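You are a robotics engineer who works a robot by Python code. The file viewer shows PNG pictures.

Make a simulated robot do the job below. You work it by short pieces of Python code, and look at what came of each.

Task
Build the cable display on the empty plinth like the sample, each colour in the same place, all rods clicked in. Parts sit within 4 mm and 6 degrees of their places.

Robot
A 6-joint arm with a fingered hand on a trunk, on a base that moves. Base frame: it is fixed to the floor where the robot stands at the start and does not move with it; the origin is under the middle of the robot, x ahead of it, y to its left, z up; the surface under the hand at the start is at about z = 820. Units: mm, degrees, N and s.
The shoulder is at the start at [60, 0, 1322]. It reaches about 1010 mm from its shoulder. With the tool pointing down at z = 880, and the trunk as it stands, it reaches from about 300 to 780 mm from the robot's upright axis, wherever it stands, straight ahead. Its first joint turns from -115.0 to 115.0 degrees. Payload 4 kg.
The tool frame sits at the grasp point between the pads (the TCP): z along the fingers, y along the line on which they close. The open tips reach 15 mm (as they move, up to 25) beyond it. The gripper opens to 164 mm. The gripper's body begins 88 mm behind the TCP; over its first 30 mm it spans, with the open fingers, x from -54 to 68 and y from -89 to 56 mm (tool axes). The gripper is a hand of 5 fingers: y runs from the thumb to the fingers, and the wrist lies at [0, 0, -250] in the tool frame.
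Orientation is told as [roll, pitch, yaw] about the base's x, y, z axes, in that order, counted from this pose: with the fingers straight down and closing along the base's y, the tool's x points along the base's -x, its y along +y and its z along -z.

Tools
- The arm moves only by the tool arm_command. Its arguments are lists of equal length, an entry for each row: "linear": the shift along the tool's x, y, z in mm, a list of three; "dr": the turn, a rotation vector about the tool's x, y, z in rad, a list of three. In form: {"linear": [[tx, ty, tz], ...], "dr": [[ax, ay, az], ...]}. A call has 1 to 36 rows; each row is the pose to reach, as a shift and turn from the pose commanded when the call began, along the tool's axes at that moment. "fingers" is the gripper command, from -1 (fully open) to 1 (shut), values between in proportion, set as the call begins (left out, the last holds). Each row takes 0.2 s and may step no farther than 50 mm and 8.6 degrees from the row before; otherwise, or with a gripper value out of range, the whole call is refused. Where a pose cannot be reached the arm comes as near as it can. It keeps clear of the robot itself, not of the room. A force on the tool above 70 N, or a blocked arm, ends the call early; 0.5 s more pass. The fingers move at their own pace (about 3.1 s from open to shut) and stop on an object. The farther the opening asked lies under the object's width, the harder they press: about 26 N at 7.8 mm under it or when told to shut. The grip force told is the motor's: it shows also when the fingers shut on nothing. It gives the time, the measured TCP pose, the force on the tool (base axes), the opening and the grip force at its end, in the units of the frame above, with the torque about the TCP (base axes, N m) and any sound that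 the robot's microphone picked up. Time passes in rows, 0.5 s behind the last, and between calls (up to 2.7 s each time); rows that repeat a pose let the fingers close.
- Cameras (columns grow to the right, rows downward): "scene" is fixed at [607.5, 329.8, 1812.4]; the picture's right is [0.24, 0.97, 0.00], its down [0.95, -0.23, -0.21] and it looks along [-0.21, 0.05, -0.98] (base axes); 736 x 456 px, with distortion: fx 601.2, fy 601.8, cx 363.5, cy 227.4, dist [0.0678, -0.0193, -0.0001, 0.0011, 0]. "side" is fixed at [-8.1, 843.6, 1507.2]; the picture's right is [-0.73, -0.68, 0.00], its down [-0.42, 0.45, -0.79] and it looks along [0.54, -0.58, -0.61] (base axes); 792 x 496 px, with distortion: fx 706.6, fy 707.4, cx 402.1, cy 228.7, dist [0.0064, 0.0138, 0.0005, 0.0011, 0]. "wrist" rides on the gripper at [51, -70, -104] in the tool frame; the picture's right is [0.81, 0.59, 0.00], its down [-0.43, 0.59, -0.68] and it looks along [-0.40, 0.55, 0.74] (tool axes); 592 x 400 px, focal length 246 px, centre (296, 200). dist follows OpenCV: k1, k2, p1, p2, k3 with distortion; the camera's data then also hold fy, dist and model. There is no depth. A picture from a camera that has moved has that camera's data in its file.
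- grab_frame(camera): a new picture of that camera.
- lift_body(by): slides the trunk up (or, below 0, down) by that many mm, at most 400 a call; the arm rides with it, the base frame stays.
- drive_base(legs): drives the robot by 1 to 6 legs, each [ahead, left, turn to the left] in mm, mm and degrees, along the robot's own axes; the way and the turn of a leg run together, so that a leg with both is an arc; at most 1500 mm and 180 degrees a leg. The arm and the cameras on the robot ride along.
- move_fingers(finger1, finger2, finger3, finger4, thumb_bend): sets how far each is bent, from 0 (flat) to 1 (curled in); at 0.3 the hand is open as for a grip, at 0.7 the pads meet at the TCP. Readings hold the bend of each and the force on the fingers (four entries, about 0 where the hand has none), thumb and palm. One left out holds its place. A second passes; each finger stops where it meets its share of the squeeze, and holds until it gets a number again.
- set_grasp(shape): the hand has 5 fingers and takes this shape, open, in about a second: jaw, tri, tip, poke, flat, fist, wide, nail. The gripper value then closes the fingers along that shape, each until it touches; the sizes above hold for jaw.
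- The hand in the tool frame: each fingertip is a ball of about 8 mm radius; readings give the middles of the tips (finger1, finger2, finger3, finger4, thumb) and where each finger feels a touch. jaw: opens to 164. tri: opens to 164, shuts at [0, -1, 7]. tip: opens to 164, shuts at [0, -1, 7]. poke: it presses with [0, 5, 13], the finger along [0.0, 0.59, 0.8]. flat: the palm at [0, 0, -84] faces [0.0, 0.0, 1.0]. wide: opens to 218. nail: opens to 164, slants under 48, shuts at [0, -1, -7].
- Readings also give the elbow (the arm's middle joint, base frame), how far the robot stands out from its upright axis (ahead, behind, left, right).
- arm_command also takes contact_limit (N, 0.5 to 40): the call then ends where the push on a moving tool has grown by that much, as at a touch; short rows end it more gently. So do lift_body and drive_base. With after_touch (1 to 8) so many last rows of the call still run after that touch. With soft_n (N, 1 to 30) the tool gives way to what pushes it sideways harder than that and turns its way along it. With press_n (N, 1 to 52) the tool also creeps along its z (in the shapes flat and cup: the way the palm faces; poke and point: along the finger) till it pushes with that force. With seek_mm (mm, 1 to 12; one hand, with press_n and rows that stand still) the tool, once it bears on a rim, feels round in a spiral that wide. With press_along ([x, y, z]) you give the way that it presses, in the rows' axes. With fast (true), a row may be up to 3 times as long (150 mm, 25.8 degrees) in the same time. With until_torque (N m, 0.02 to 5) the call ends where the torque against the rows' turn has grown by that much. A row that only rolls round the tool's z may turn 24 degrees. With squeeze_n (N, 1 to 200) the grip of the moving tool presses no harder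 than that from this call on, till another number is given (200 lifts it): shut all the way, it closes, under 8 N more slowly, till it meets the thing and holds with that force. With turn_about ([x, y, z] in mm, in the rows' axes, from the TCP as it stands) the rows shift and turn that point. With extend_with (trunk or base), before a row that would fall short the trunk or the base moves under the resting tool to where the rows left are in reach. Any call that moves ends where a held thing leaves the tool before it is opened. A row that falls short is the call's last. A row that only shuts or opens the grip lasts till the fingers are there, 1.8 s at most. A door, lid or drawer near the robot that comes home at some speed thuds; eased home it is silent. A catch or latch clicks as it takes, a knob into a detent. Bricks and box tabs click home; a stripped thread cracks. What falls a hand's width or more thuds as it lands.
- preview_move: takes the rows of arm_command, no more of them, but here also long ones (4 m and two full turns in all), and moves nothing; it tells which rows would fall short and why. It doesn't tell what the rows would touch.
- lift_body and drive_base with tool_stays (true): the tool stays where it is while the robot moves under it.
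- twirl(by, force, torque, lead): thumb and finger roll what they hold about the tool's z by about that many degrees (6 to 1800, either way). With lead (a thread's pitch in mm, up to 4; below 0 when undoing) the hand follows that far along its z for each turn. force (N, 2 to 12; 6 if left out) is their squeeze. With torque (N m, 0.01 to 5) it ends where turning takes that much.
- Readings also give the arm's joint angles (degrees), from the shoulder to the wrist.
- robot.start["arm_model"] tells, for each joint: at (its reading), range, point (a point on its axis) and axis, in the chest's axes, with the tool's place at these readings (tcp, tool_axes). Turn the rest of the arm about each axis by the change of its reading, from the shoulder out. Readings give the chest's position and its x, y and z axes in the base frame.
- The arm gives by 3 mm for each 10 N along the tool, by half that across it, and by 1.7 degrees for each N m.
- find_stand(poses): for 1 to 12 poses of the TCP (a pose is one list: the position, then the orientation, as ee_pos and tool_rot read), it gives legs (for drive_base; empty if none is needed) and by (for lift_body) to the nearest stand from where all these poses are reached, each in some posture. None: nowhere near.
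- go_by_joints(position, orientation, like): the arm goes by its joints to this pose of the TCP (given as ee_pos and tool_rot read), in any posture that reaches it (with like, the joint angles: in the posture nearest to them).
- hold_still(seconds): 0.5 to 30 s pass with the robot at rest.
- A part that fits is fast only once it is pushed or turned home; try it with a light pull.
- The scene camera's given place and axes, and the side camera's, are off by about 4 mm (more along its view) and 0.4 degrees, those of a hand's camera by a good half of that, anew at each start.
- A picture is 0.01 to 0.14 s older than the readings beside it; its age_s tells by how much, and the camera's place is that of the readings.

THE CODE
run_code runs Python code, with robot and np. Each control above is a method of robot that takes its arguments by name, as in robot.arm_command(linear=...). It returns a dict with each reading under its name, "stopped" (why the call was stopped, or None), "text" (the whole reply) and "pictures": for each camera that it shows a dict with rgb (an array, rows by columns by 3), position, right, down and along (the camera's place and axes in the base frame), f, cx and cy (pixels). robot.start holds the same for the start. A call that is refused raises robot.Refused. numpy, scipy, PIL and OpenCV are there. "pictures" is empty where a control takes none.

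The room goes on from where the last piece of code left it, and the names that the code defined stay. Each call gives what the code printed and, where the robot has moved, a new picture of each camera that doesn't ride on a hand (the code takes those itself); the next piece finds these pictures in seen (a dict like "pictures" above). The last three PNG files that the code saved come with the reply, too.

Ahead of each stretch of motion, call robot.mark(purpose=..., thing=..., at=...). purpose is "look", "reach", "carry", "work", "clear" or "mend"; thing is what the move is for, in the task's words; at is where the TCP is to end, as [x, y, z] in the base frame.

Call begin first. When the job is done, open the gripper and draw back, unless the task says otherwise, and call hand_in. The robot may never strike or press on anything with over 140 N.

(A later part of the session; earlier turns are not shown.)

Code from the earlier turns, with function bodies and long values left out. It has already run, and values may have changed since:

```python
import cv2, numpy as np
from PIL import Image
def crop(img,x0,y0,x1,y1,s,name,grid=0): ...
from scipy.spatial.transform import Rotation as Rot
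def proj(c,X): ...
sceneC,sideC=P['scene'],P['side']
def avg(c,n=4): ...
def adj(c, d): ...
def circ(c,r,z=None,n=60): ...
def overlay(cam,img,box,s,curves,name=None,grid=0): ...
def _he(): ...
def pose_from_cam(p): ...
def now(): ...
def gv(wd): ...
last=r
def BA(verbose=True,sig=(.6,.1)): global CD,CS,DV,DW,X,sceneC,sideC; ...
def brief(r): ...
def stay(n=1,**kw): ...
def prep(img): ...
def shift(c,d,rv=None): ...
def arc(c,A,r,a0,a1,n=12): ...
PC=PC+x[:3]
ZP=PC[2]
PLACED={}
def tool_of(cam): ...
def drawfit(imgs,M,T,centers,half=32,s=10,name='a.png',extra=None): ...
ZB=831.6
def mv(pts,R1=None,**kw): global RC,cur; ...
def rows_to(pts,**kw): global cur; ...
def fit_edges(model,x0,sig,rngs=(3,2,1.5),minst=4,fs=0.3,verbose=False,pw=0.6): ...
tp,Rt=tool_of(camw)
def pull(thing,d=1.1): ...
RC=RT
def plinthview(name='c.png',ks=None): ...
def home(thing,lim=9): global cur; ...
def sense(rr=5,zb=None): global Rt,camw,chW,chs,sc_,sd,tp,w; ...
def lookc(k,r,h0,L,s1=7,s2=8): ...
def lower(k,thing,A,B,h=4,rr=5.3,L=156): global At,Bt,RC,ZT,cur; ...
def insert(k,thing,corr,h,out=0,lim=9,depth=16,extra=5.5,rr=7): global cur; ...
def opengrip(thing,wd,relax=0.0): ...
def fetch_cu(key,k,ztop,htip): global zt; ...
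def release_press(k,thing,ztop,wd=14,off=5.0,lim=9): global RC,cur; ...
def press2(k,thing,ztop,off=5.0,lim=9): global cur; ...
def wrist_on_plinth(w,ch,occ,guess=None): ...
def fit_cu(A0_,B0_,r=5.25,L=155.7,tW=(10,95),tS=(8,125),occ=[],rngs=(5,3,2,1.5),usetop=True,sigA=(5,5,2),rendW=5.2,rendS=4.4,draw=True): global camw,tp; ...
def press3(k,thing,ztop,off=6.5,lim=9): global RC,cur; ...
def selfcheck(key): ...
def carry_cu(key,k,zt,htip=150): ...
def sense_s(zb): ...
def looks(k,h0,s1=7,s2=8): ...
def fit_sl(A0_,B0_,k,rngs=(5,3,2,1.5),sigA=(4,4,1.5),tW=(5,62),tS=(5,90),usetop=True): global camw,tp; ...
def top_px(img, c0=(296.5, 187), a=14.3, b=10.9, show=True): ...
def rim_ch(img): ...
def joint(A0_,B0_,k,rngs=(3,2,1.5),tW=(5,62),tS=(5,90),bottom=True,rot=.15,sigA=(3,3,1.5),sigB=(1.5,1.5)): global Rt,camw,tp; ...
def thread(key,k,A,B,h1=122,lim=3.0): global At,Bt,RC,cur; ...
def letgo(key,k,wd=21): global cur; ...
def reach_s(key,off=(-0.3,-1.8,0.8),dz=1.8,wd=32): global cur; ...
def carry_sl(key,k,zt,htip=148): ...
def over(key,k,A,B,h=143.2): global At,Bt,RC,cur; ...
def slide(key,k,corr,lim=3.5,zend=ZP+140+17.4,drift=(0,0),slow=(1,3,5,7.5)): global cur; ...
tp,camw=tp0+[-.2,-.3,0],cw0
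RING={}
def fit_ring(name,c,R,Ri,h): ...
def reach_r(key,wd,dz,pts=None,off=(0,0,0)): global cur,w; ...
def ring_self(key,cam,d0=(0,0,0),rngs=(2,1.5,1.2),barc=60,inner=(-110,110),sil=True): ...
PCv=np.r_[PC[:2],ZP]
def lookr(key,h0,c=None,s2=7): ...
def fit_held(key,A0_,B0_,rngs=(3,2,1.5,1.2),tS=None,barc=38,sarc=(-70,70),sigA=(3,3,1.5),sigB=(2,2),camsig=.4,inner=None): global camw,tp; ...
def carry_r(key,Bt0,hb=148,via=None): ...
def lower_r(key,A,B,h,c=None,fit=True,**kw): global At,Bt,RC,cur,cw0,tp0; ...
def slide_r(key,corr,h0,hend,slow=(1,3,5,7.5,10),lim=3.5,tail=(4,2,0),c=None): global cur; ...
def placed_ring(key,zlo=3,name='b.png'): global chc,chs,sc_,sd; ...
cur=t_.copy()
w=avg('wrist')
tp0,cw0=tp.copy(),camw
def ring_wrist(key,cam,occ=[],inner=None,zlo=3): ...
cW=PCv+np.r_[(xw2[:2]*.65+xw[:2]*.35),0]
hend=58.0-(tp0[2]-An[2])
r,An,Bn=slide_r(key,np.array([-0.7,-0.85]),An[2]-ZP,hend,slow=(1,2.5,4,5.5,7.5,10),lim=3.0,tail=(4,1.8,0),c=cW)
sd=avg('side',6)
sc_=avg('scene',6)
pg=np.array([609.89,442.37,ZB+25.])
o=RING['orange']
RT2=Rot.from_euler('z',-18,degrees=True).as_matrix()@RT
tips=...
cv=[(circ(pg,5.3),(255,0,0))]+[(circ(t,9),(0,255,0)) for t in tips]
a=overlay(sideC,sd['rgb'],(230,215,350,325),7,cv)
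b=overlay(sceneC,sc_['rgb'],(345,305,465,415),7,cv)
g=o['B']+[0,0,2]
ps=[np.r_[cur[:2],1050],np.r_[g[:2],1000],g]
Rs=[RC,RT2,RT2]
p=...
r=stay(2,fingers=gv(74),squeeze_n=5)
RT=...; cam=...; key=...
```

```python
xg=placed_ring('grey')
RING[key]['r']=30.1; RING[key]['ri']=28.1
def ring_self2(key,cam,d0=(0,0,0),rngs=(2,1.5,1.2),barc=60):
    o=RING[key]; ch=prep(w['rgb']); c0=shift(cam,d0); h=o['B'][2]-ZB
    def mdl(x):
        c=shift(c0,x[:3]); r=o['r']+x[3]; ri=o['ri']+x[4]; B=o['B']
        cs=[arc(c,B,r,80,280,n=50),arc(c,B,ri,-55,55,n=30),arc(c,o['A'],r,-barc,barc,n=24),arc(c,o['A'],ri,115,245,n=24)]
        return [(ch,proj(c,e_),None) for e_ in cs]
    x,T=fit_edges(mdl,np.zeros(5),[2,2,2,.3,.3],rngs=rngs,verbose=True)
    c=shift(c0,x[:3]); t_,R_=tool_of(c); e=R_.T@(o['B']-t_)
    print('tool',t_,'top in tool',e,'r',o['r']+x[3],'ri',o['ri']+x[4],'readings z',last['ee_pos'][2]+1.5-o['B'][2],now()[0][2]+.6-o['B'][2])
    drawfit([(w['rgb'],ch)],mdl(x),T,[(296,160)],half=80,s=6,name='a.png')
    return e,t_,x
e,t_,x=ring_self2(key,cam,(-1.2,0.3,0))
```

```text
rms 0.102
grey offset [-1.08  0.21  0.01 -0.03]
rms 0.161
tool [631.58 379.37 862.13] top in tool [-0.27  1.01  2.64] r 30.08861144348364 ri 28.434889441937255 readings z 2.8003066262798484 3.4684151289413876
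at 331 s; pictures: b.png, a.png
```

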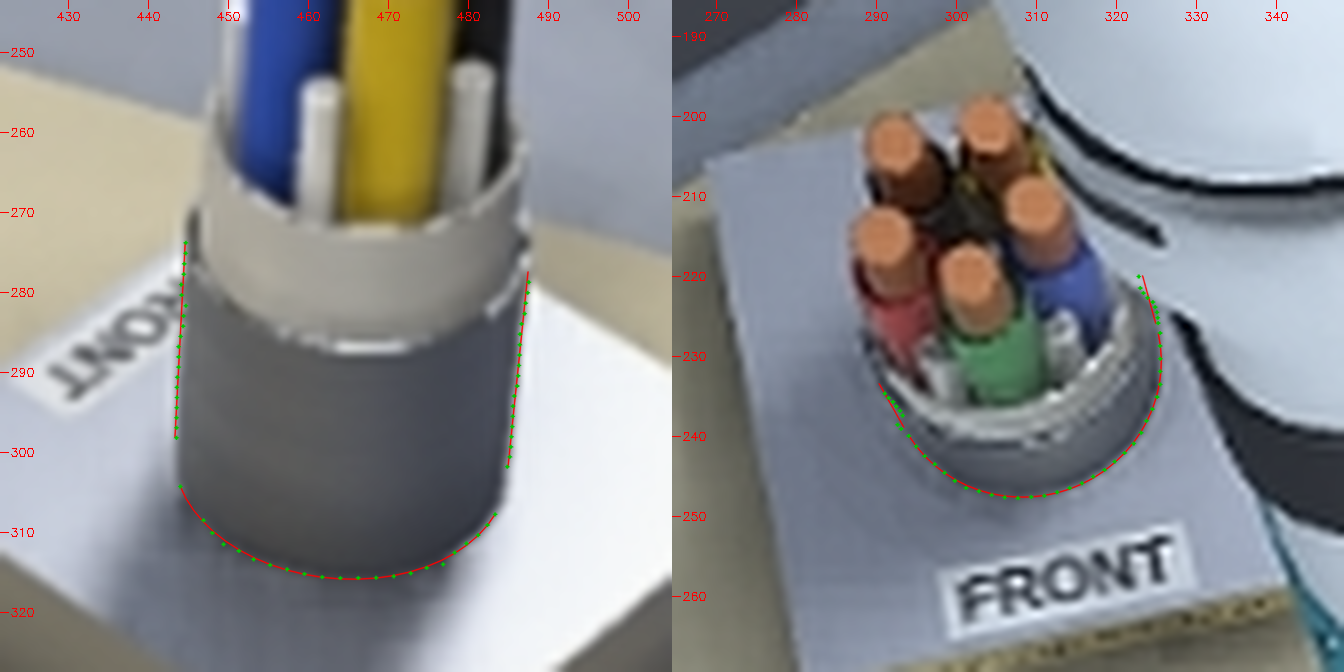

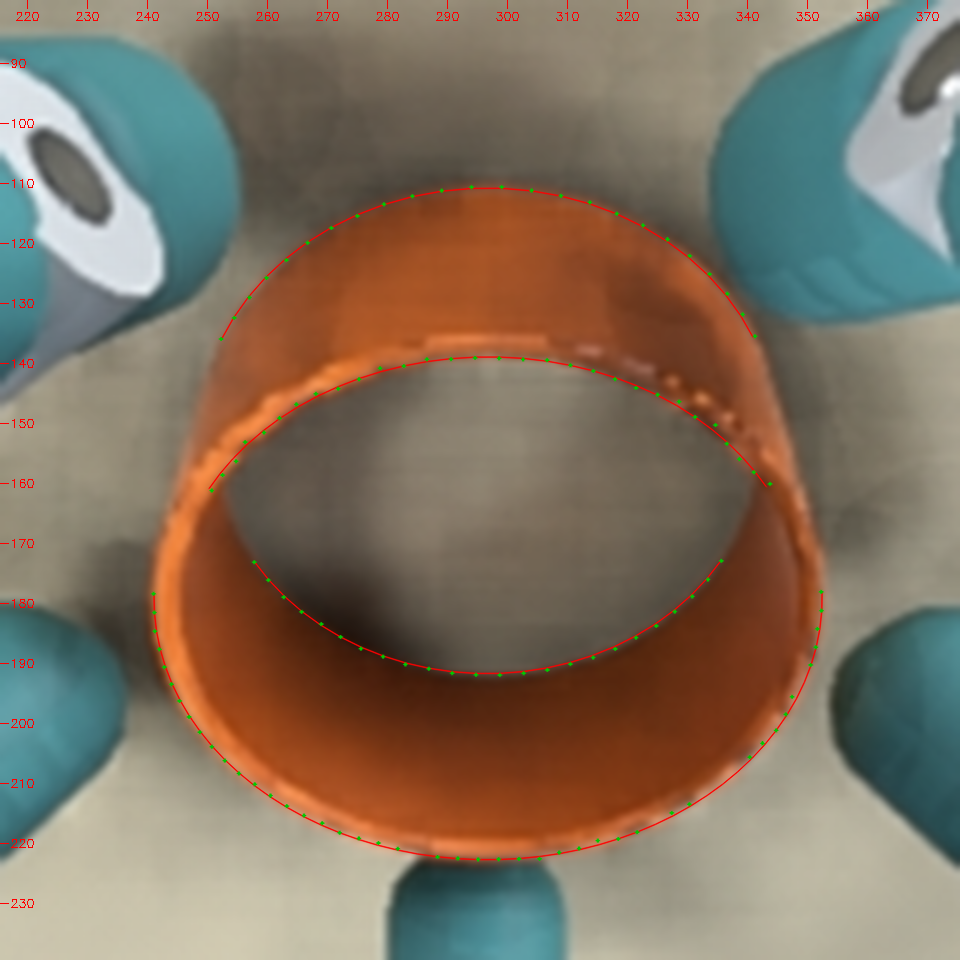

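```python
RING[key]['r']=30.1; RING[key]['ri']=28.4
cur=t_.copy(); t=cur+RC@np.array([-0.1,1.1,0.6])
robot.mark(purpose='reach',thing='orange ring',at=t.round(1).tolist())
r=rows_to([t,t],fingers=1,squeeze_n=5); print('GRIP',r['grip_width'],r['gripper_force'],r['finger forces'],r['fingertips'],r['ft_force'])
if min(r['finger forces'][:5])<2: r=stay(2); print(r['finger forces'],r['grip_width'])
w=avg('wrist'); cam=adj(w,DW); cam=shift(cam,cur-pose_from_cam(w)[0]); e,t_,x=ring_self2(key,cam,barc=22); print(r['t'])
```

```text
GRIP 55.3 0.0 [0.8, 1.1, 0.4, 1.5, 0.9, 0.1] [[35.2, -10.9, 7.3], [21.9, 30.5, 6.3], [-21.8, 29.3, 7.0], [-34.2, -12.0, 6.9], [0.1, -37.4, 7.0]] [0.2, -0.1, 0.3]
[4.8, 5.3, 4.1, 5.5, 4.4, 0.0] 55.2
rms 0.154
tool [631.74 378.38 860.54] top in tool [-0.45  0.03  1.04] r 30.220779847058985 ri 28.54804661020443 readings z 0.8003066262798484 1.7765569885330024
332.4
at 332 s; pictures: scene, side, a.png
```

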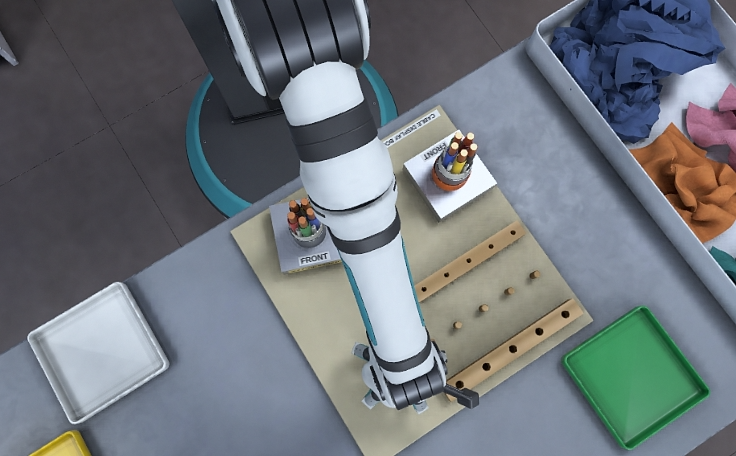

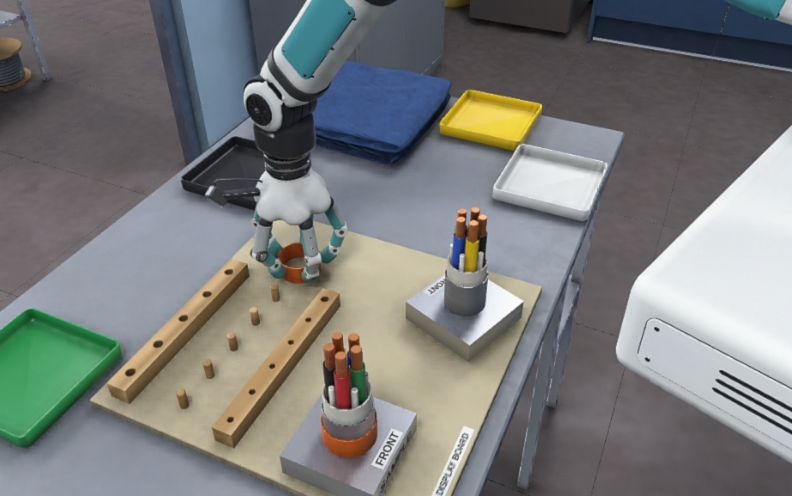

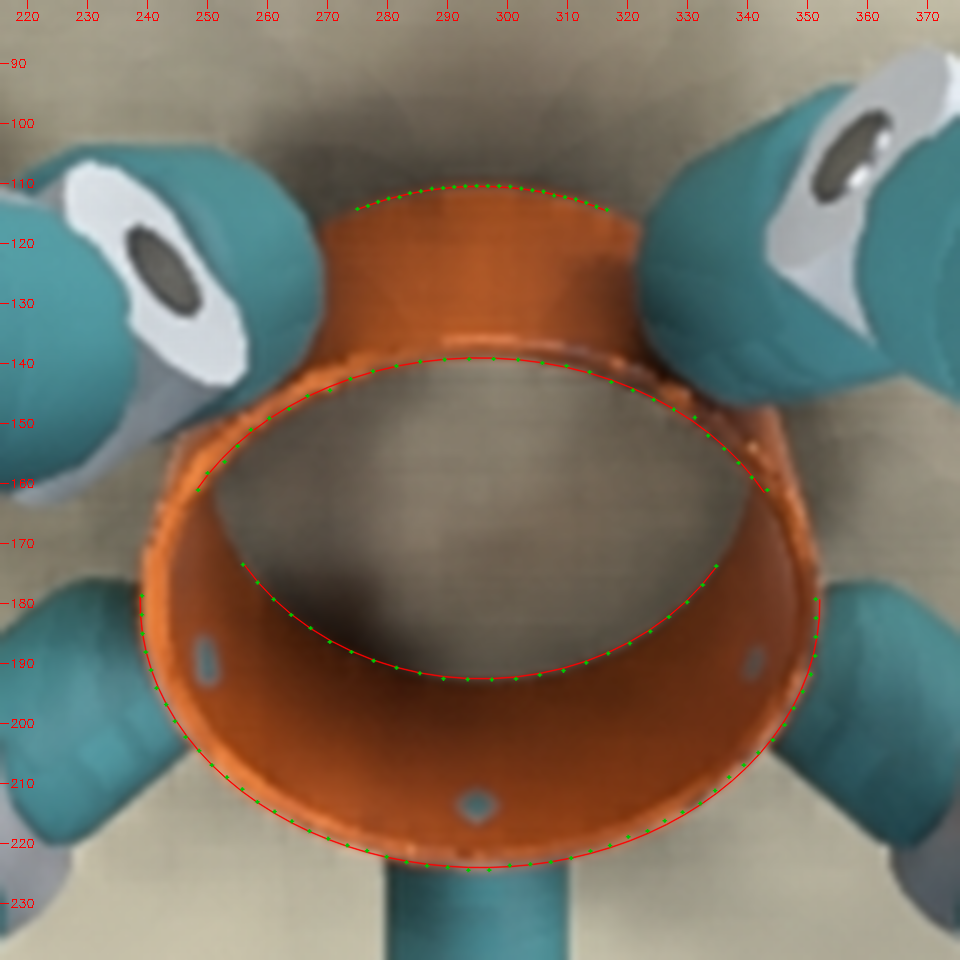

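```python
Bt0=np.array([-0.4,0.0,1.2])
A0_,B0_=carry_r(key,Bt0,hb=149,via=lambda hov,d:[np.r_[cur[:2],945],hov+d*85+[0,0,12]]); tp0,cw0=tp.copy(),camw
A,B=fit_held(key,A0_,B0_,tS=(2,12),inner=28.5,barc=22,sarc=(-25,25),sigB=(1,1),sigA=(1,1,1))
xg2=ring_wrist('grey',cw0)
```

```text
t: 335.8 | ee_pos: [393.4, 294.6, 1042.1] | tool_rot: [-0.2, -0.3, 178.3] | ft_force: [0.2, -0.3, -0.2] | moment: [0.0, -0.01, 0.04] | grip_width: 55.2 | gripper_force: 5.2 | stopped: None
   touch : [[28.9, -9.8, 7.2], [18.3, 23.7, 6.9], [-17.0, 24.2, 5.8], [-27.1, -9.8, 6.5], [1.6, -29.2, 6.4]]
   cam pose [ 393.27  293.7  1044.3 ] [ -0.04  -0.29 178.34]
[[33.6, -10.9, 7.6], [21.4, 28.8, 6.2], [-20.9, 29.3, 5.7], [-33.3, -11.3, 7.0], [0.1, -35.1, 5.2]] [5.1, 5.7, 3.9, 5.4, 4.3, 0.1]
tool [ 395.05  293.87 1045.12] [ -0.05  -0.28 178.35] cur [ 394.52  295.54 1044.75]
rms 0.141
cam shift [-0.01  0.1  -0.25] dr 0.05193415286106215 [-0.07 -0.04]
bottom-axis [  0.41  -0.65 149.98] top-axis [  0.39  -0.86 177.88] bottom in tool [ 0.12 -0.31 28.25] top in tool [-0.02 -0.12  0.35]
rms 0.14
grey offset by wrist [-0.56  0.42  0.08  0.  ]
at 336 s; pictures: scene, side, a.png, b.png, c.png
```

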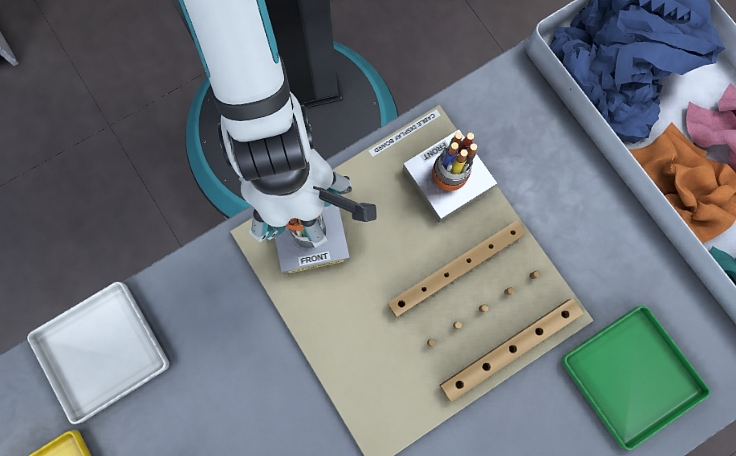

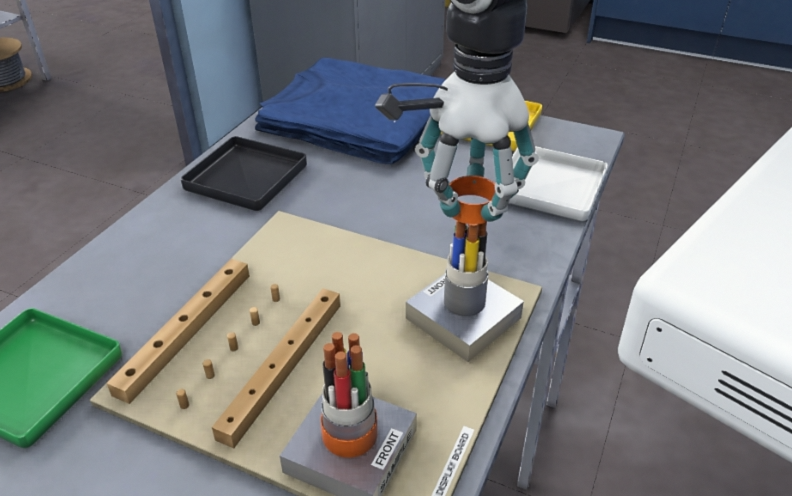

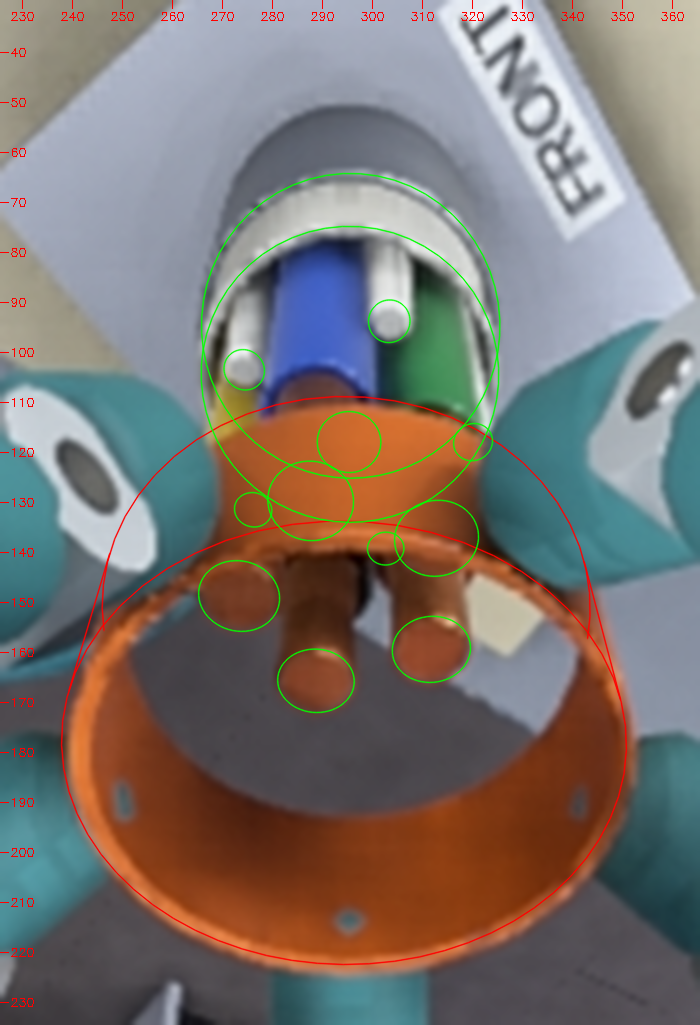

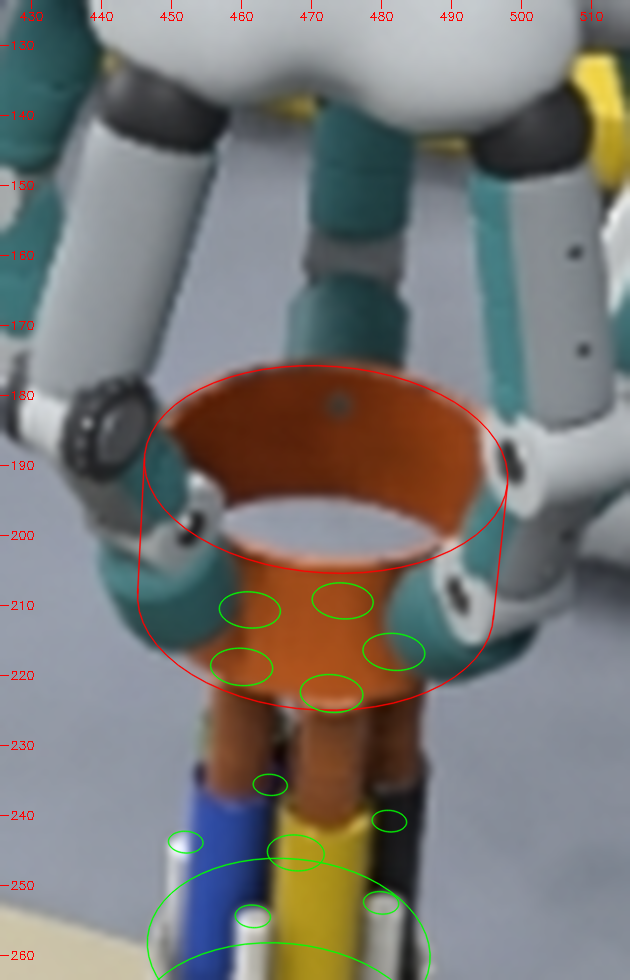

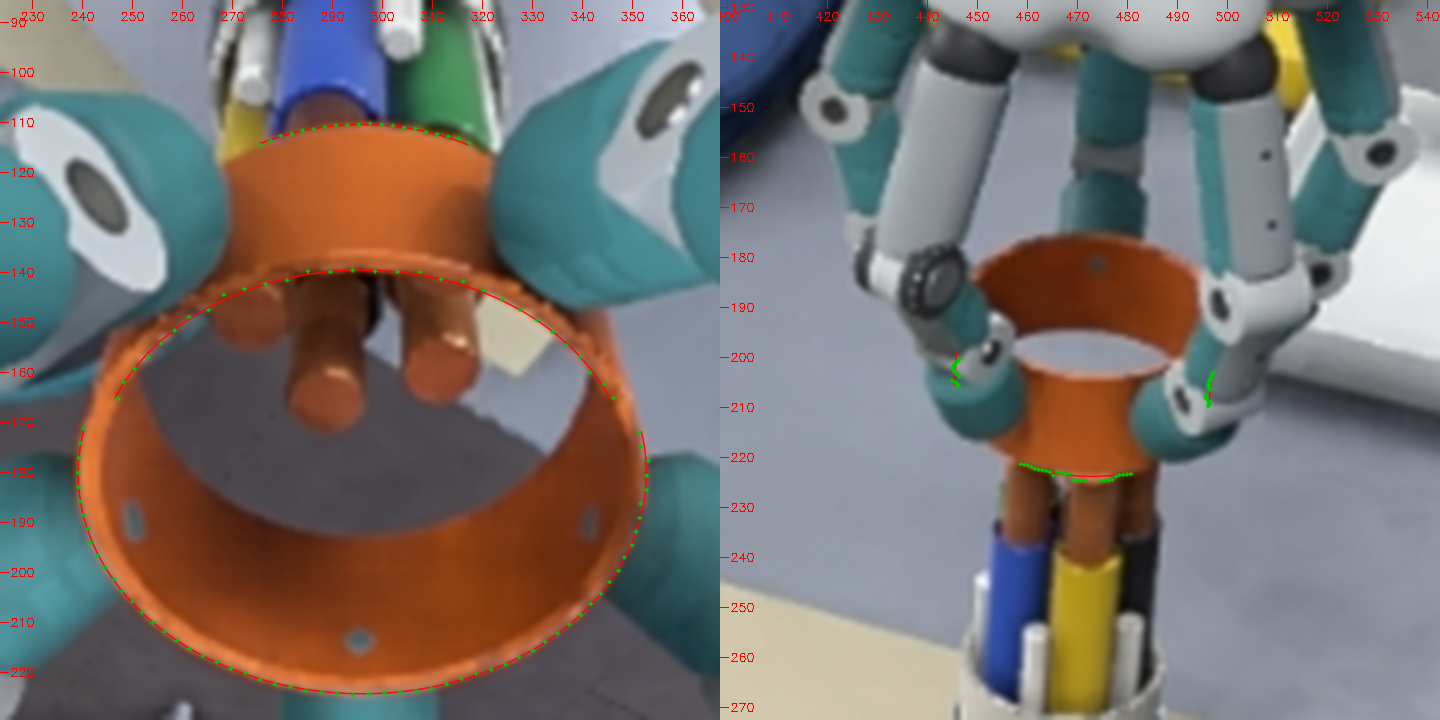

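```python
cG=PCv+[-0.7,0.35,0]
tp,camw=tp0.copy(),cw0
A=tp+Rt@np.array([-0.1,-0.15,28.7]); B=tp+Rt@np.array([-0.15,-0.1,0.8])
An,Bn=lower_r(key,A,B,54.0,c=cG,fit=False)
xg3=ring_wrist('grey',camw,occ=[(*An[:2],An[2],Bn[2],31)])
```

```text
move [ -0.98   1.33 -95.77] turn 0.23486390222043083
t: 338.1 | ee_pos: [391.0, 296.2, 948.7] | tool_rot: [-0.1, 0.1, 178.4] | ft_force: [0.1, 0.2, 0.1] | moment: [0.02, 0.01, 0.04] | grip_width: 54.9 | gripper_force: 5.1 | stopped: None
   touch : [[29.8, -9.4, 6.6], [19.5, 23.4, 7.0], [-17.7, 24.2, 5.9], [-27.4, -9.7, 6.8], [1.1, -28.4, 5.8]]
   cam pose [392.37 296.7  949.41] [  0.12   0.26 178.43]
[5.0, 5.3, 3.8, 5.7, 4.4, 0.1]
tool [393.1  297.01 949.16] [  0.11   0.25 178.44] cur [394.07 295.2  949.35]
predicted bottom-axis [-0.79  1.8  53.81] top-axis [-0.96  1.81 81.71]
rms 0.075
grey offset by wrist [-0.13  0.58  0.03  0.  ]
at 338 s; pictures: scene, side, a.png, b.png
```

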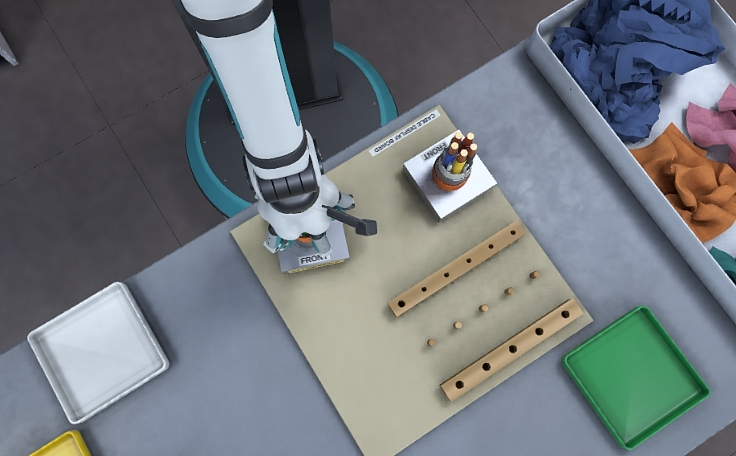

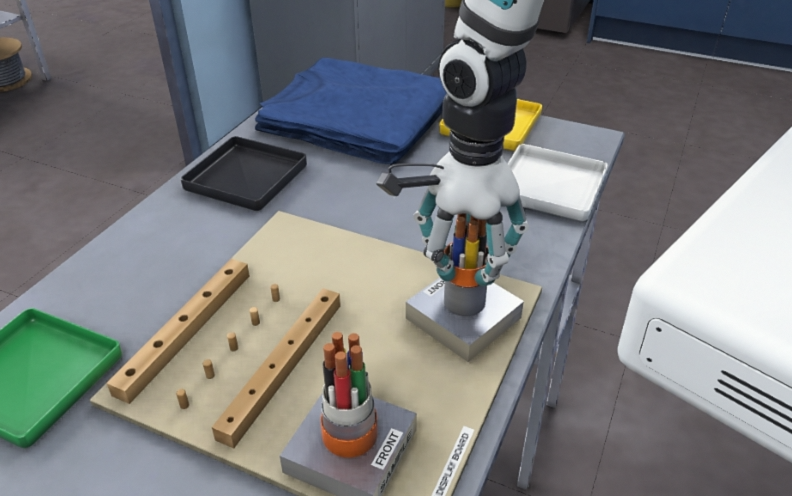

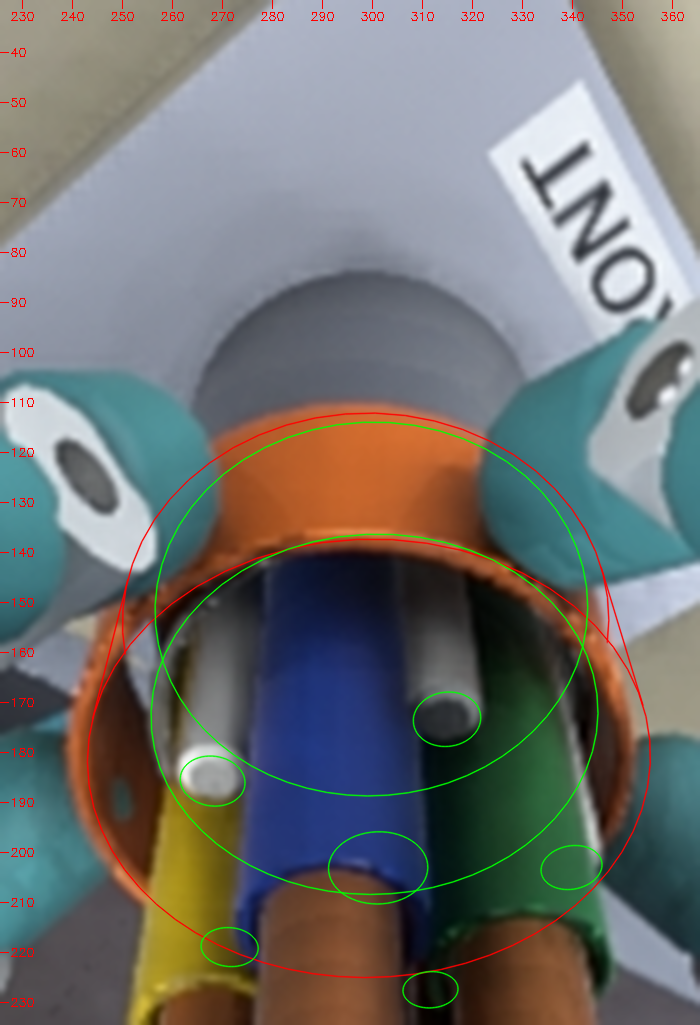

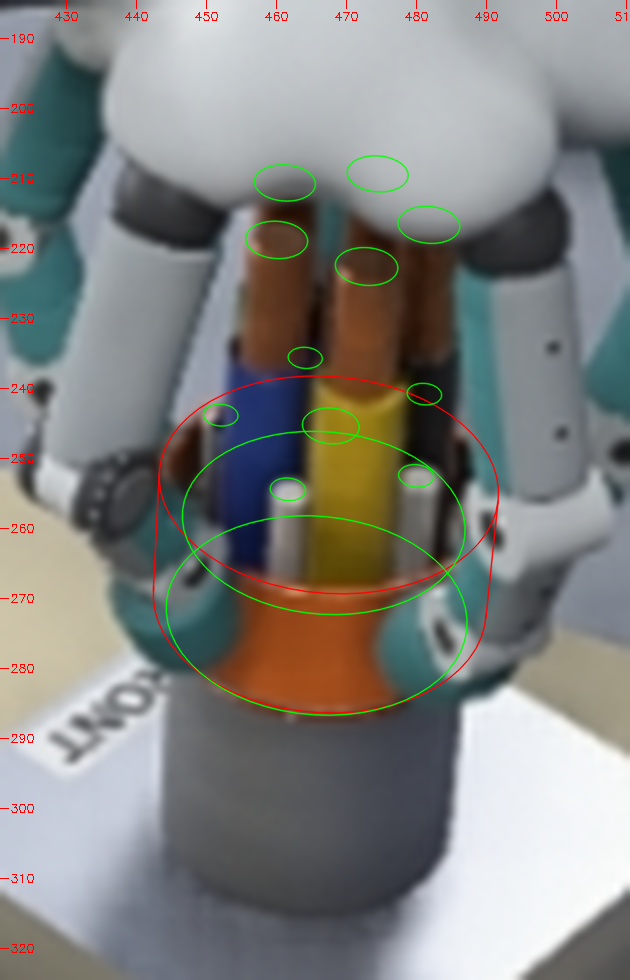

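```python
hend=57.6-(tp0[2]-An[2]); print(hend)
r,An,Bn=slide_r(key,np.array([1.2,-1.35]),An[2]-ZP,hend,slow=(0.5,1.8,3.2,4.6,6.5,9),lim=3.0,tail=(4,1.8,0),c=cG)
```

```text
28.899599304822097
t: 340.6 | ee_pos: [393.8, 294.8, 922.4] | tool_rot: [-0.1, 0.0, 178.4] | ft_force: [-0.7, -0.4, -0.8] | moment: [-0.01, 0.0, -0.01] | grip_width: 54.9 | gripper_force: 4.9 | stopped: None
   touch : [[29.3, -8.9, 7.3], [18.1, 24.9, 7.7], [-17.5, 23.3, 6.6], [-26.5, -10.4, 7.5], [1.0, -29.3, 6.0]]
   cam pose [394.09 295.48 922.72] [  0.17   0.09 178.37]
[5.1, 5.2, 3.8, 5.5, 4.5, 0.0]
tool [394.97 295.3  924.3 ] [  0.17   0.09 178.38] cur [394.3  295.66 924.25]
predicted bottom-axis [ 1.    0.06 28.95] top-axis [ 0.91  0.1  56.85]
at 341 s; pictures: scene, side, a.png, b.png
```

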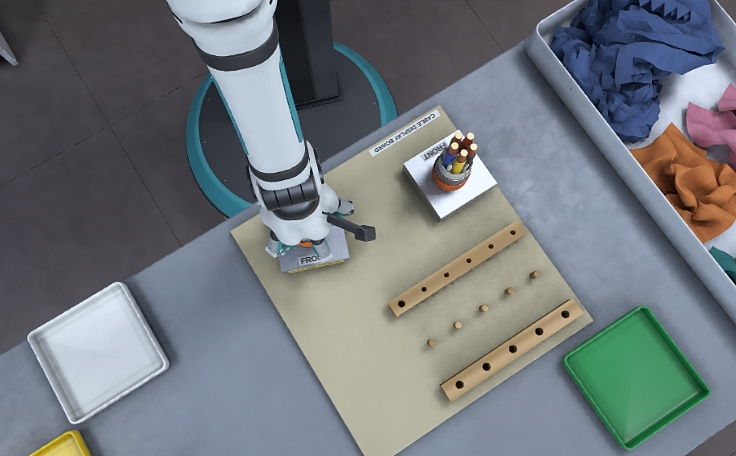

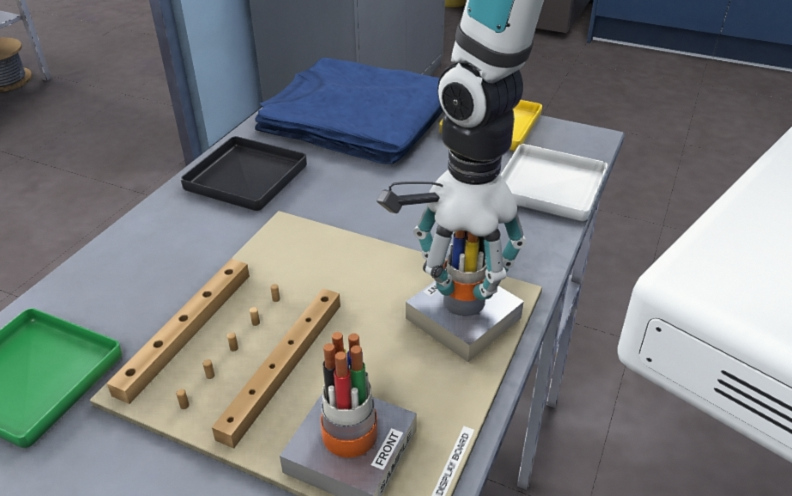

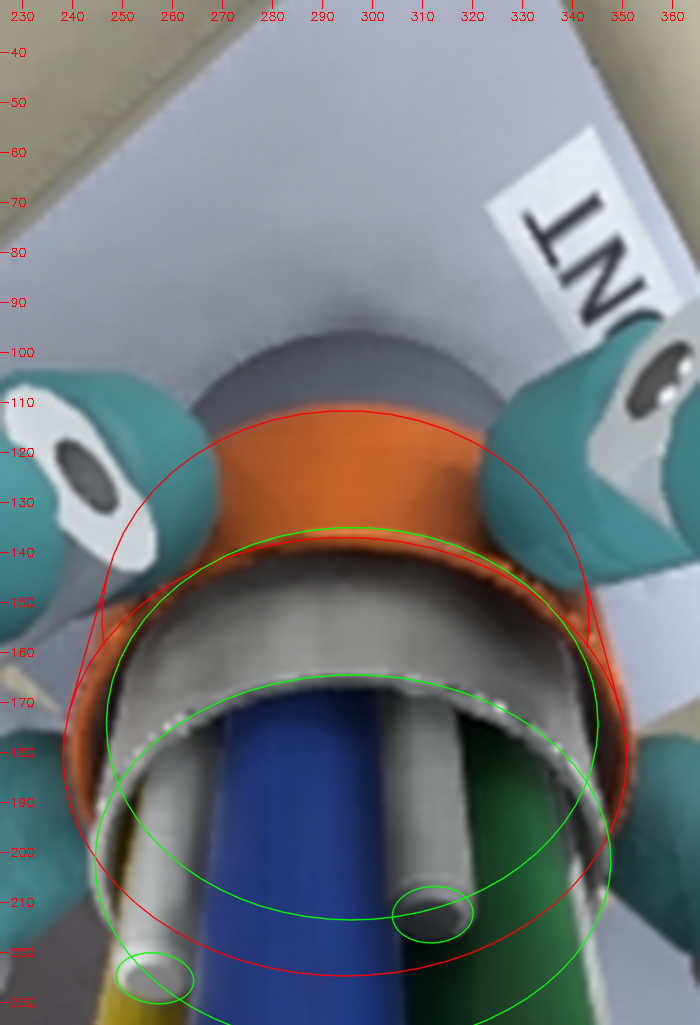

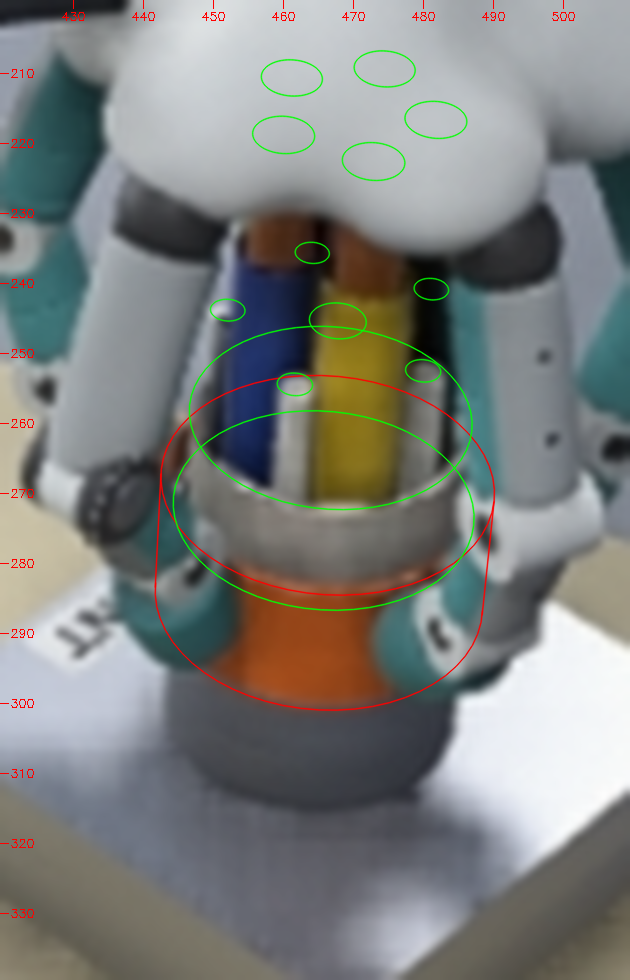

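```python
robot.mark(purpose='clear',thing='orange ring',at=cur.round(1).tolist())
r=stay(2,fingers=gv(78)); print('OPEN',r['grip_width'],r['ft_force'],r.get('heard'),r.get('touch'))
PLACED['Rorange']=(PC[0],PC[1],ZP,ZP+28,30.1)
sense(32,ZP); lookr(key,0); cur=tp.copy()
```

```text
OPEN 77.5 [0.0, 0.1, 0.0] None None
tool [394.87 295.37 924.29] [  0.16   0.13 178.38] cur [394.97 295.3  924.3 ]
at 342 s; pictures: scene, side, a.png, b.png
```

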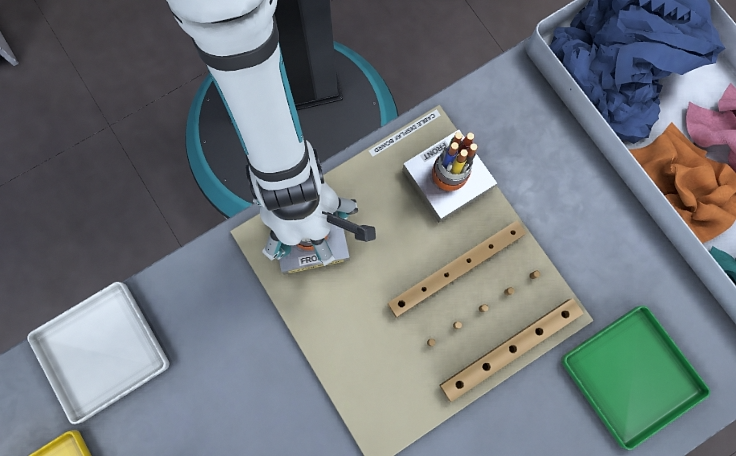

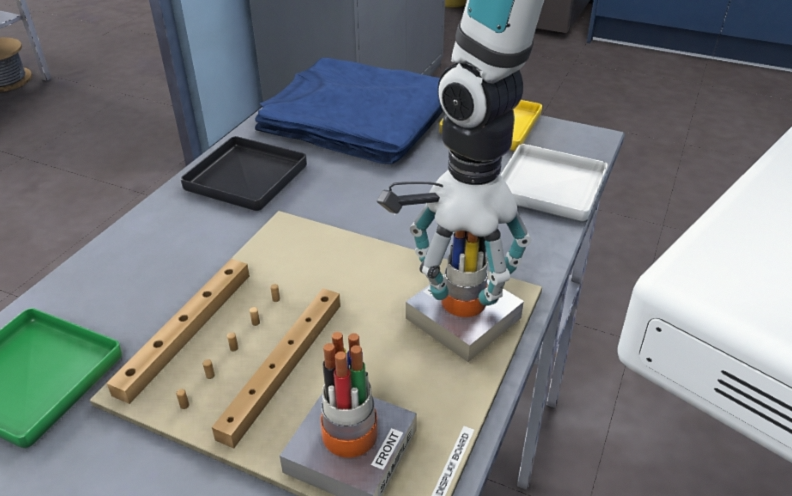

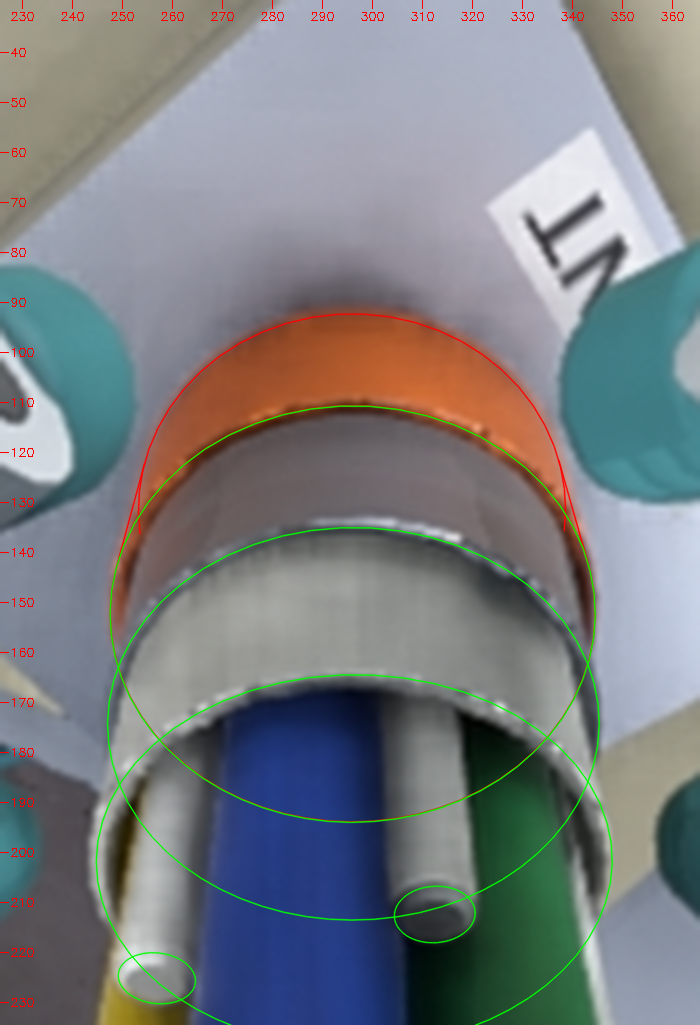

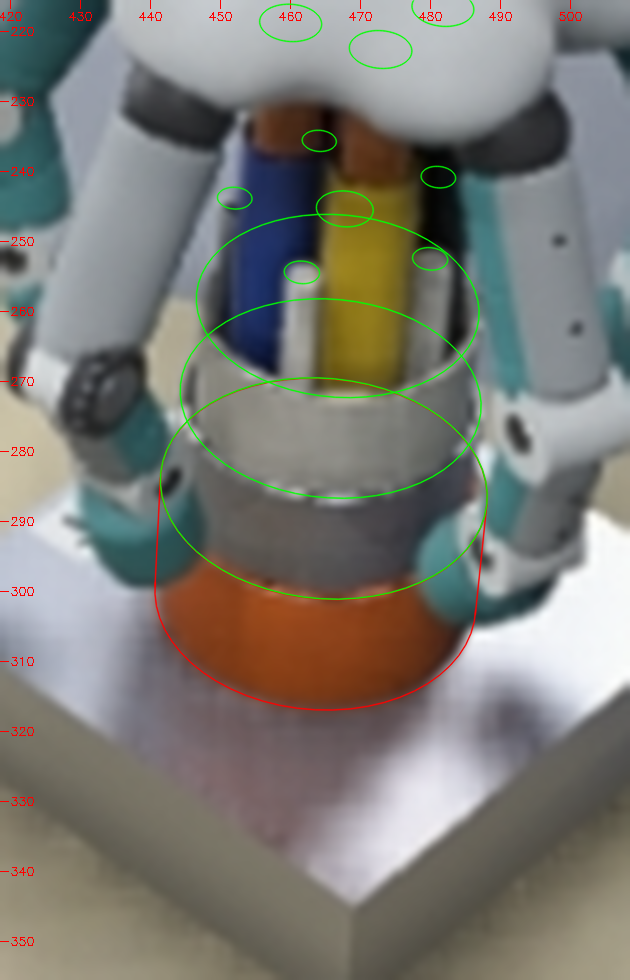

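```python
g=np.array([385.,160.,1160.])
robot.mark(purpose='clear',thing='cable display',at=g.tolist())
r=mv([np.r_[cur[:2],1095],g],R1=RT,v=36,rad=[40],v0=8,v1=7,acc=9,fingers=-1,squeeze_n=200); brief(r); print(r.get('heard'))
plinthview('c.png')
xo=placed_ring('orange',name='b.png')
Image.fromarray(np.hstack([crop(sd['rgb'],400,195,530,360,5,None),crop(sd['rgb'],285,325,415,490,5,None)])).save('a.png')
```

```text
t: 345.6 | ee_pos: [384.8, 160.3, 1156.7] | tool_rot: [-0.1, 0.1, 178.4] | ft_force: [0.1, -0.1, -0.2] | moment: [-0.01, 0.02, -0.01] | grip_width: 163.8 | gripper_force: 0.0 | stopped: None
   cam pose [ 385.13  158.63 1159.3 ] [  0.06   0.08 178.41]
None
rms 0.122
orange offset [-0.21  0.41 -0.42  0.1 ]
at 346 s; pictures: scene, side, c.png, b.png, a.png
```

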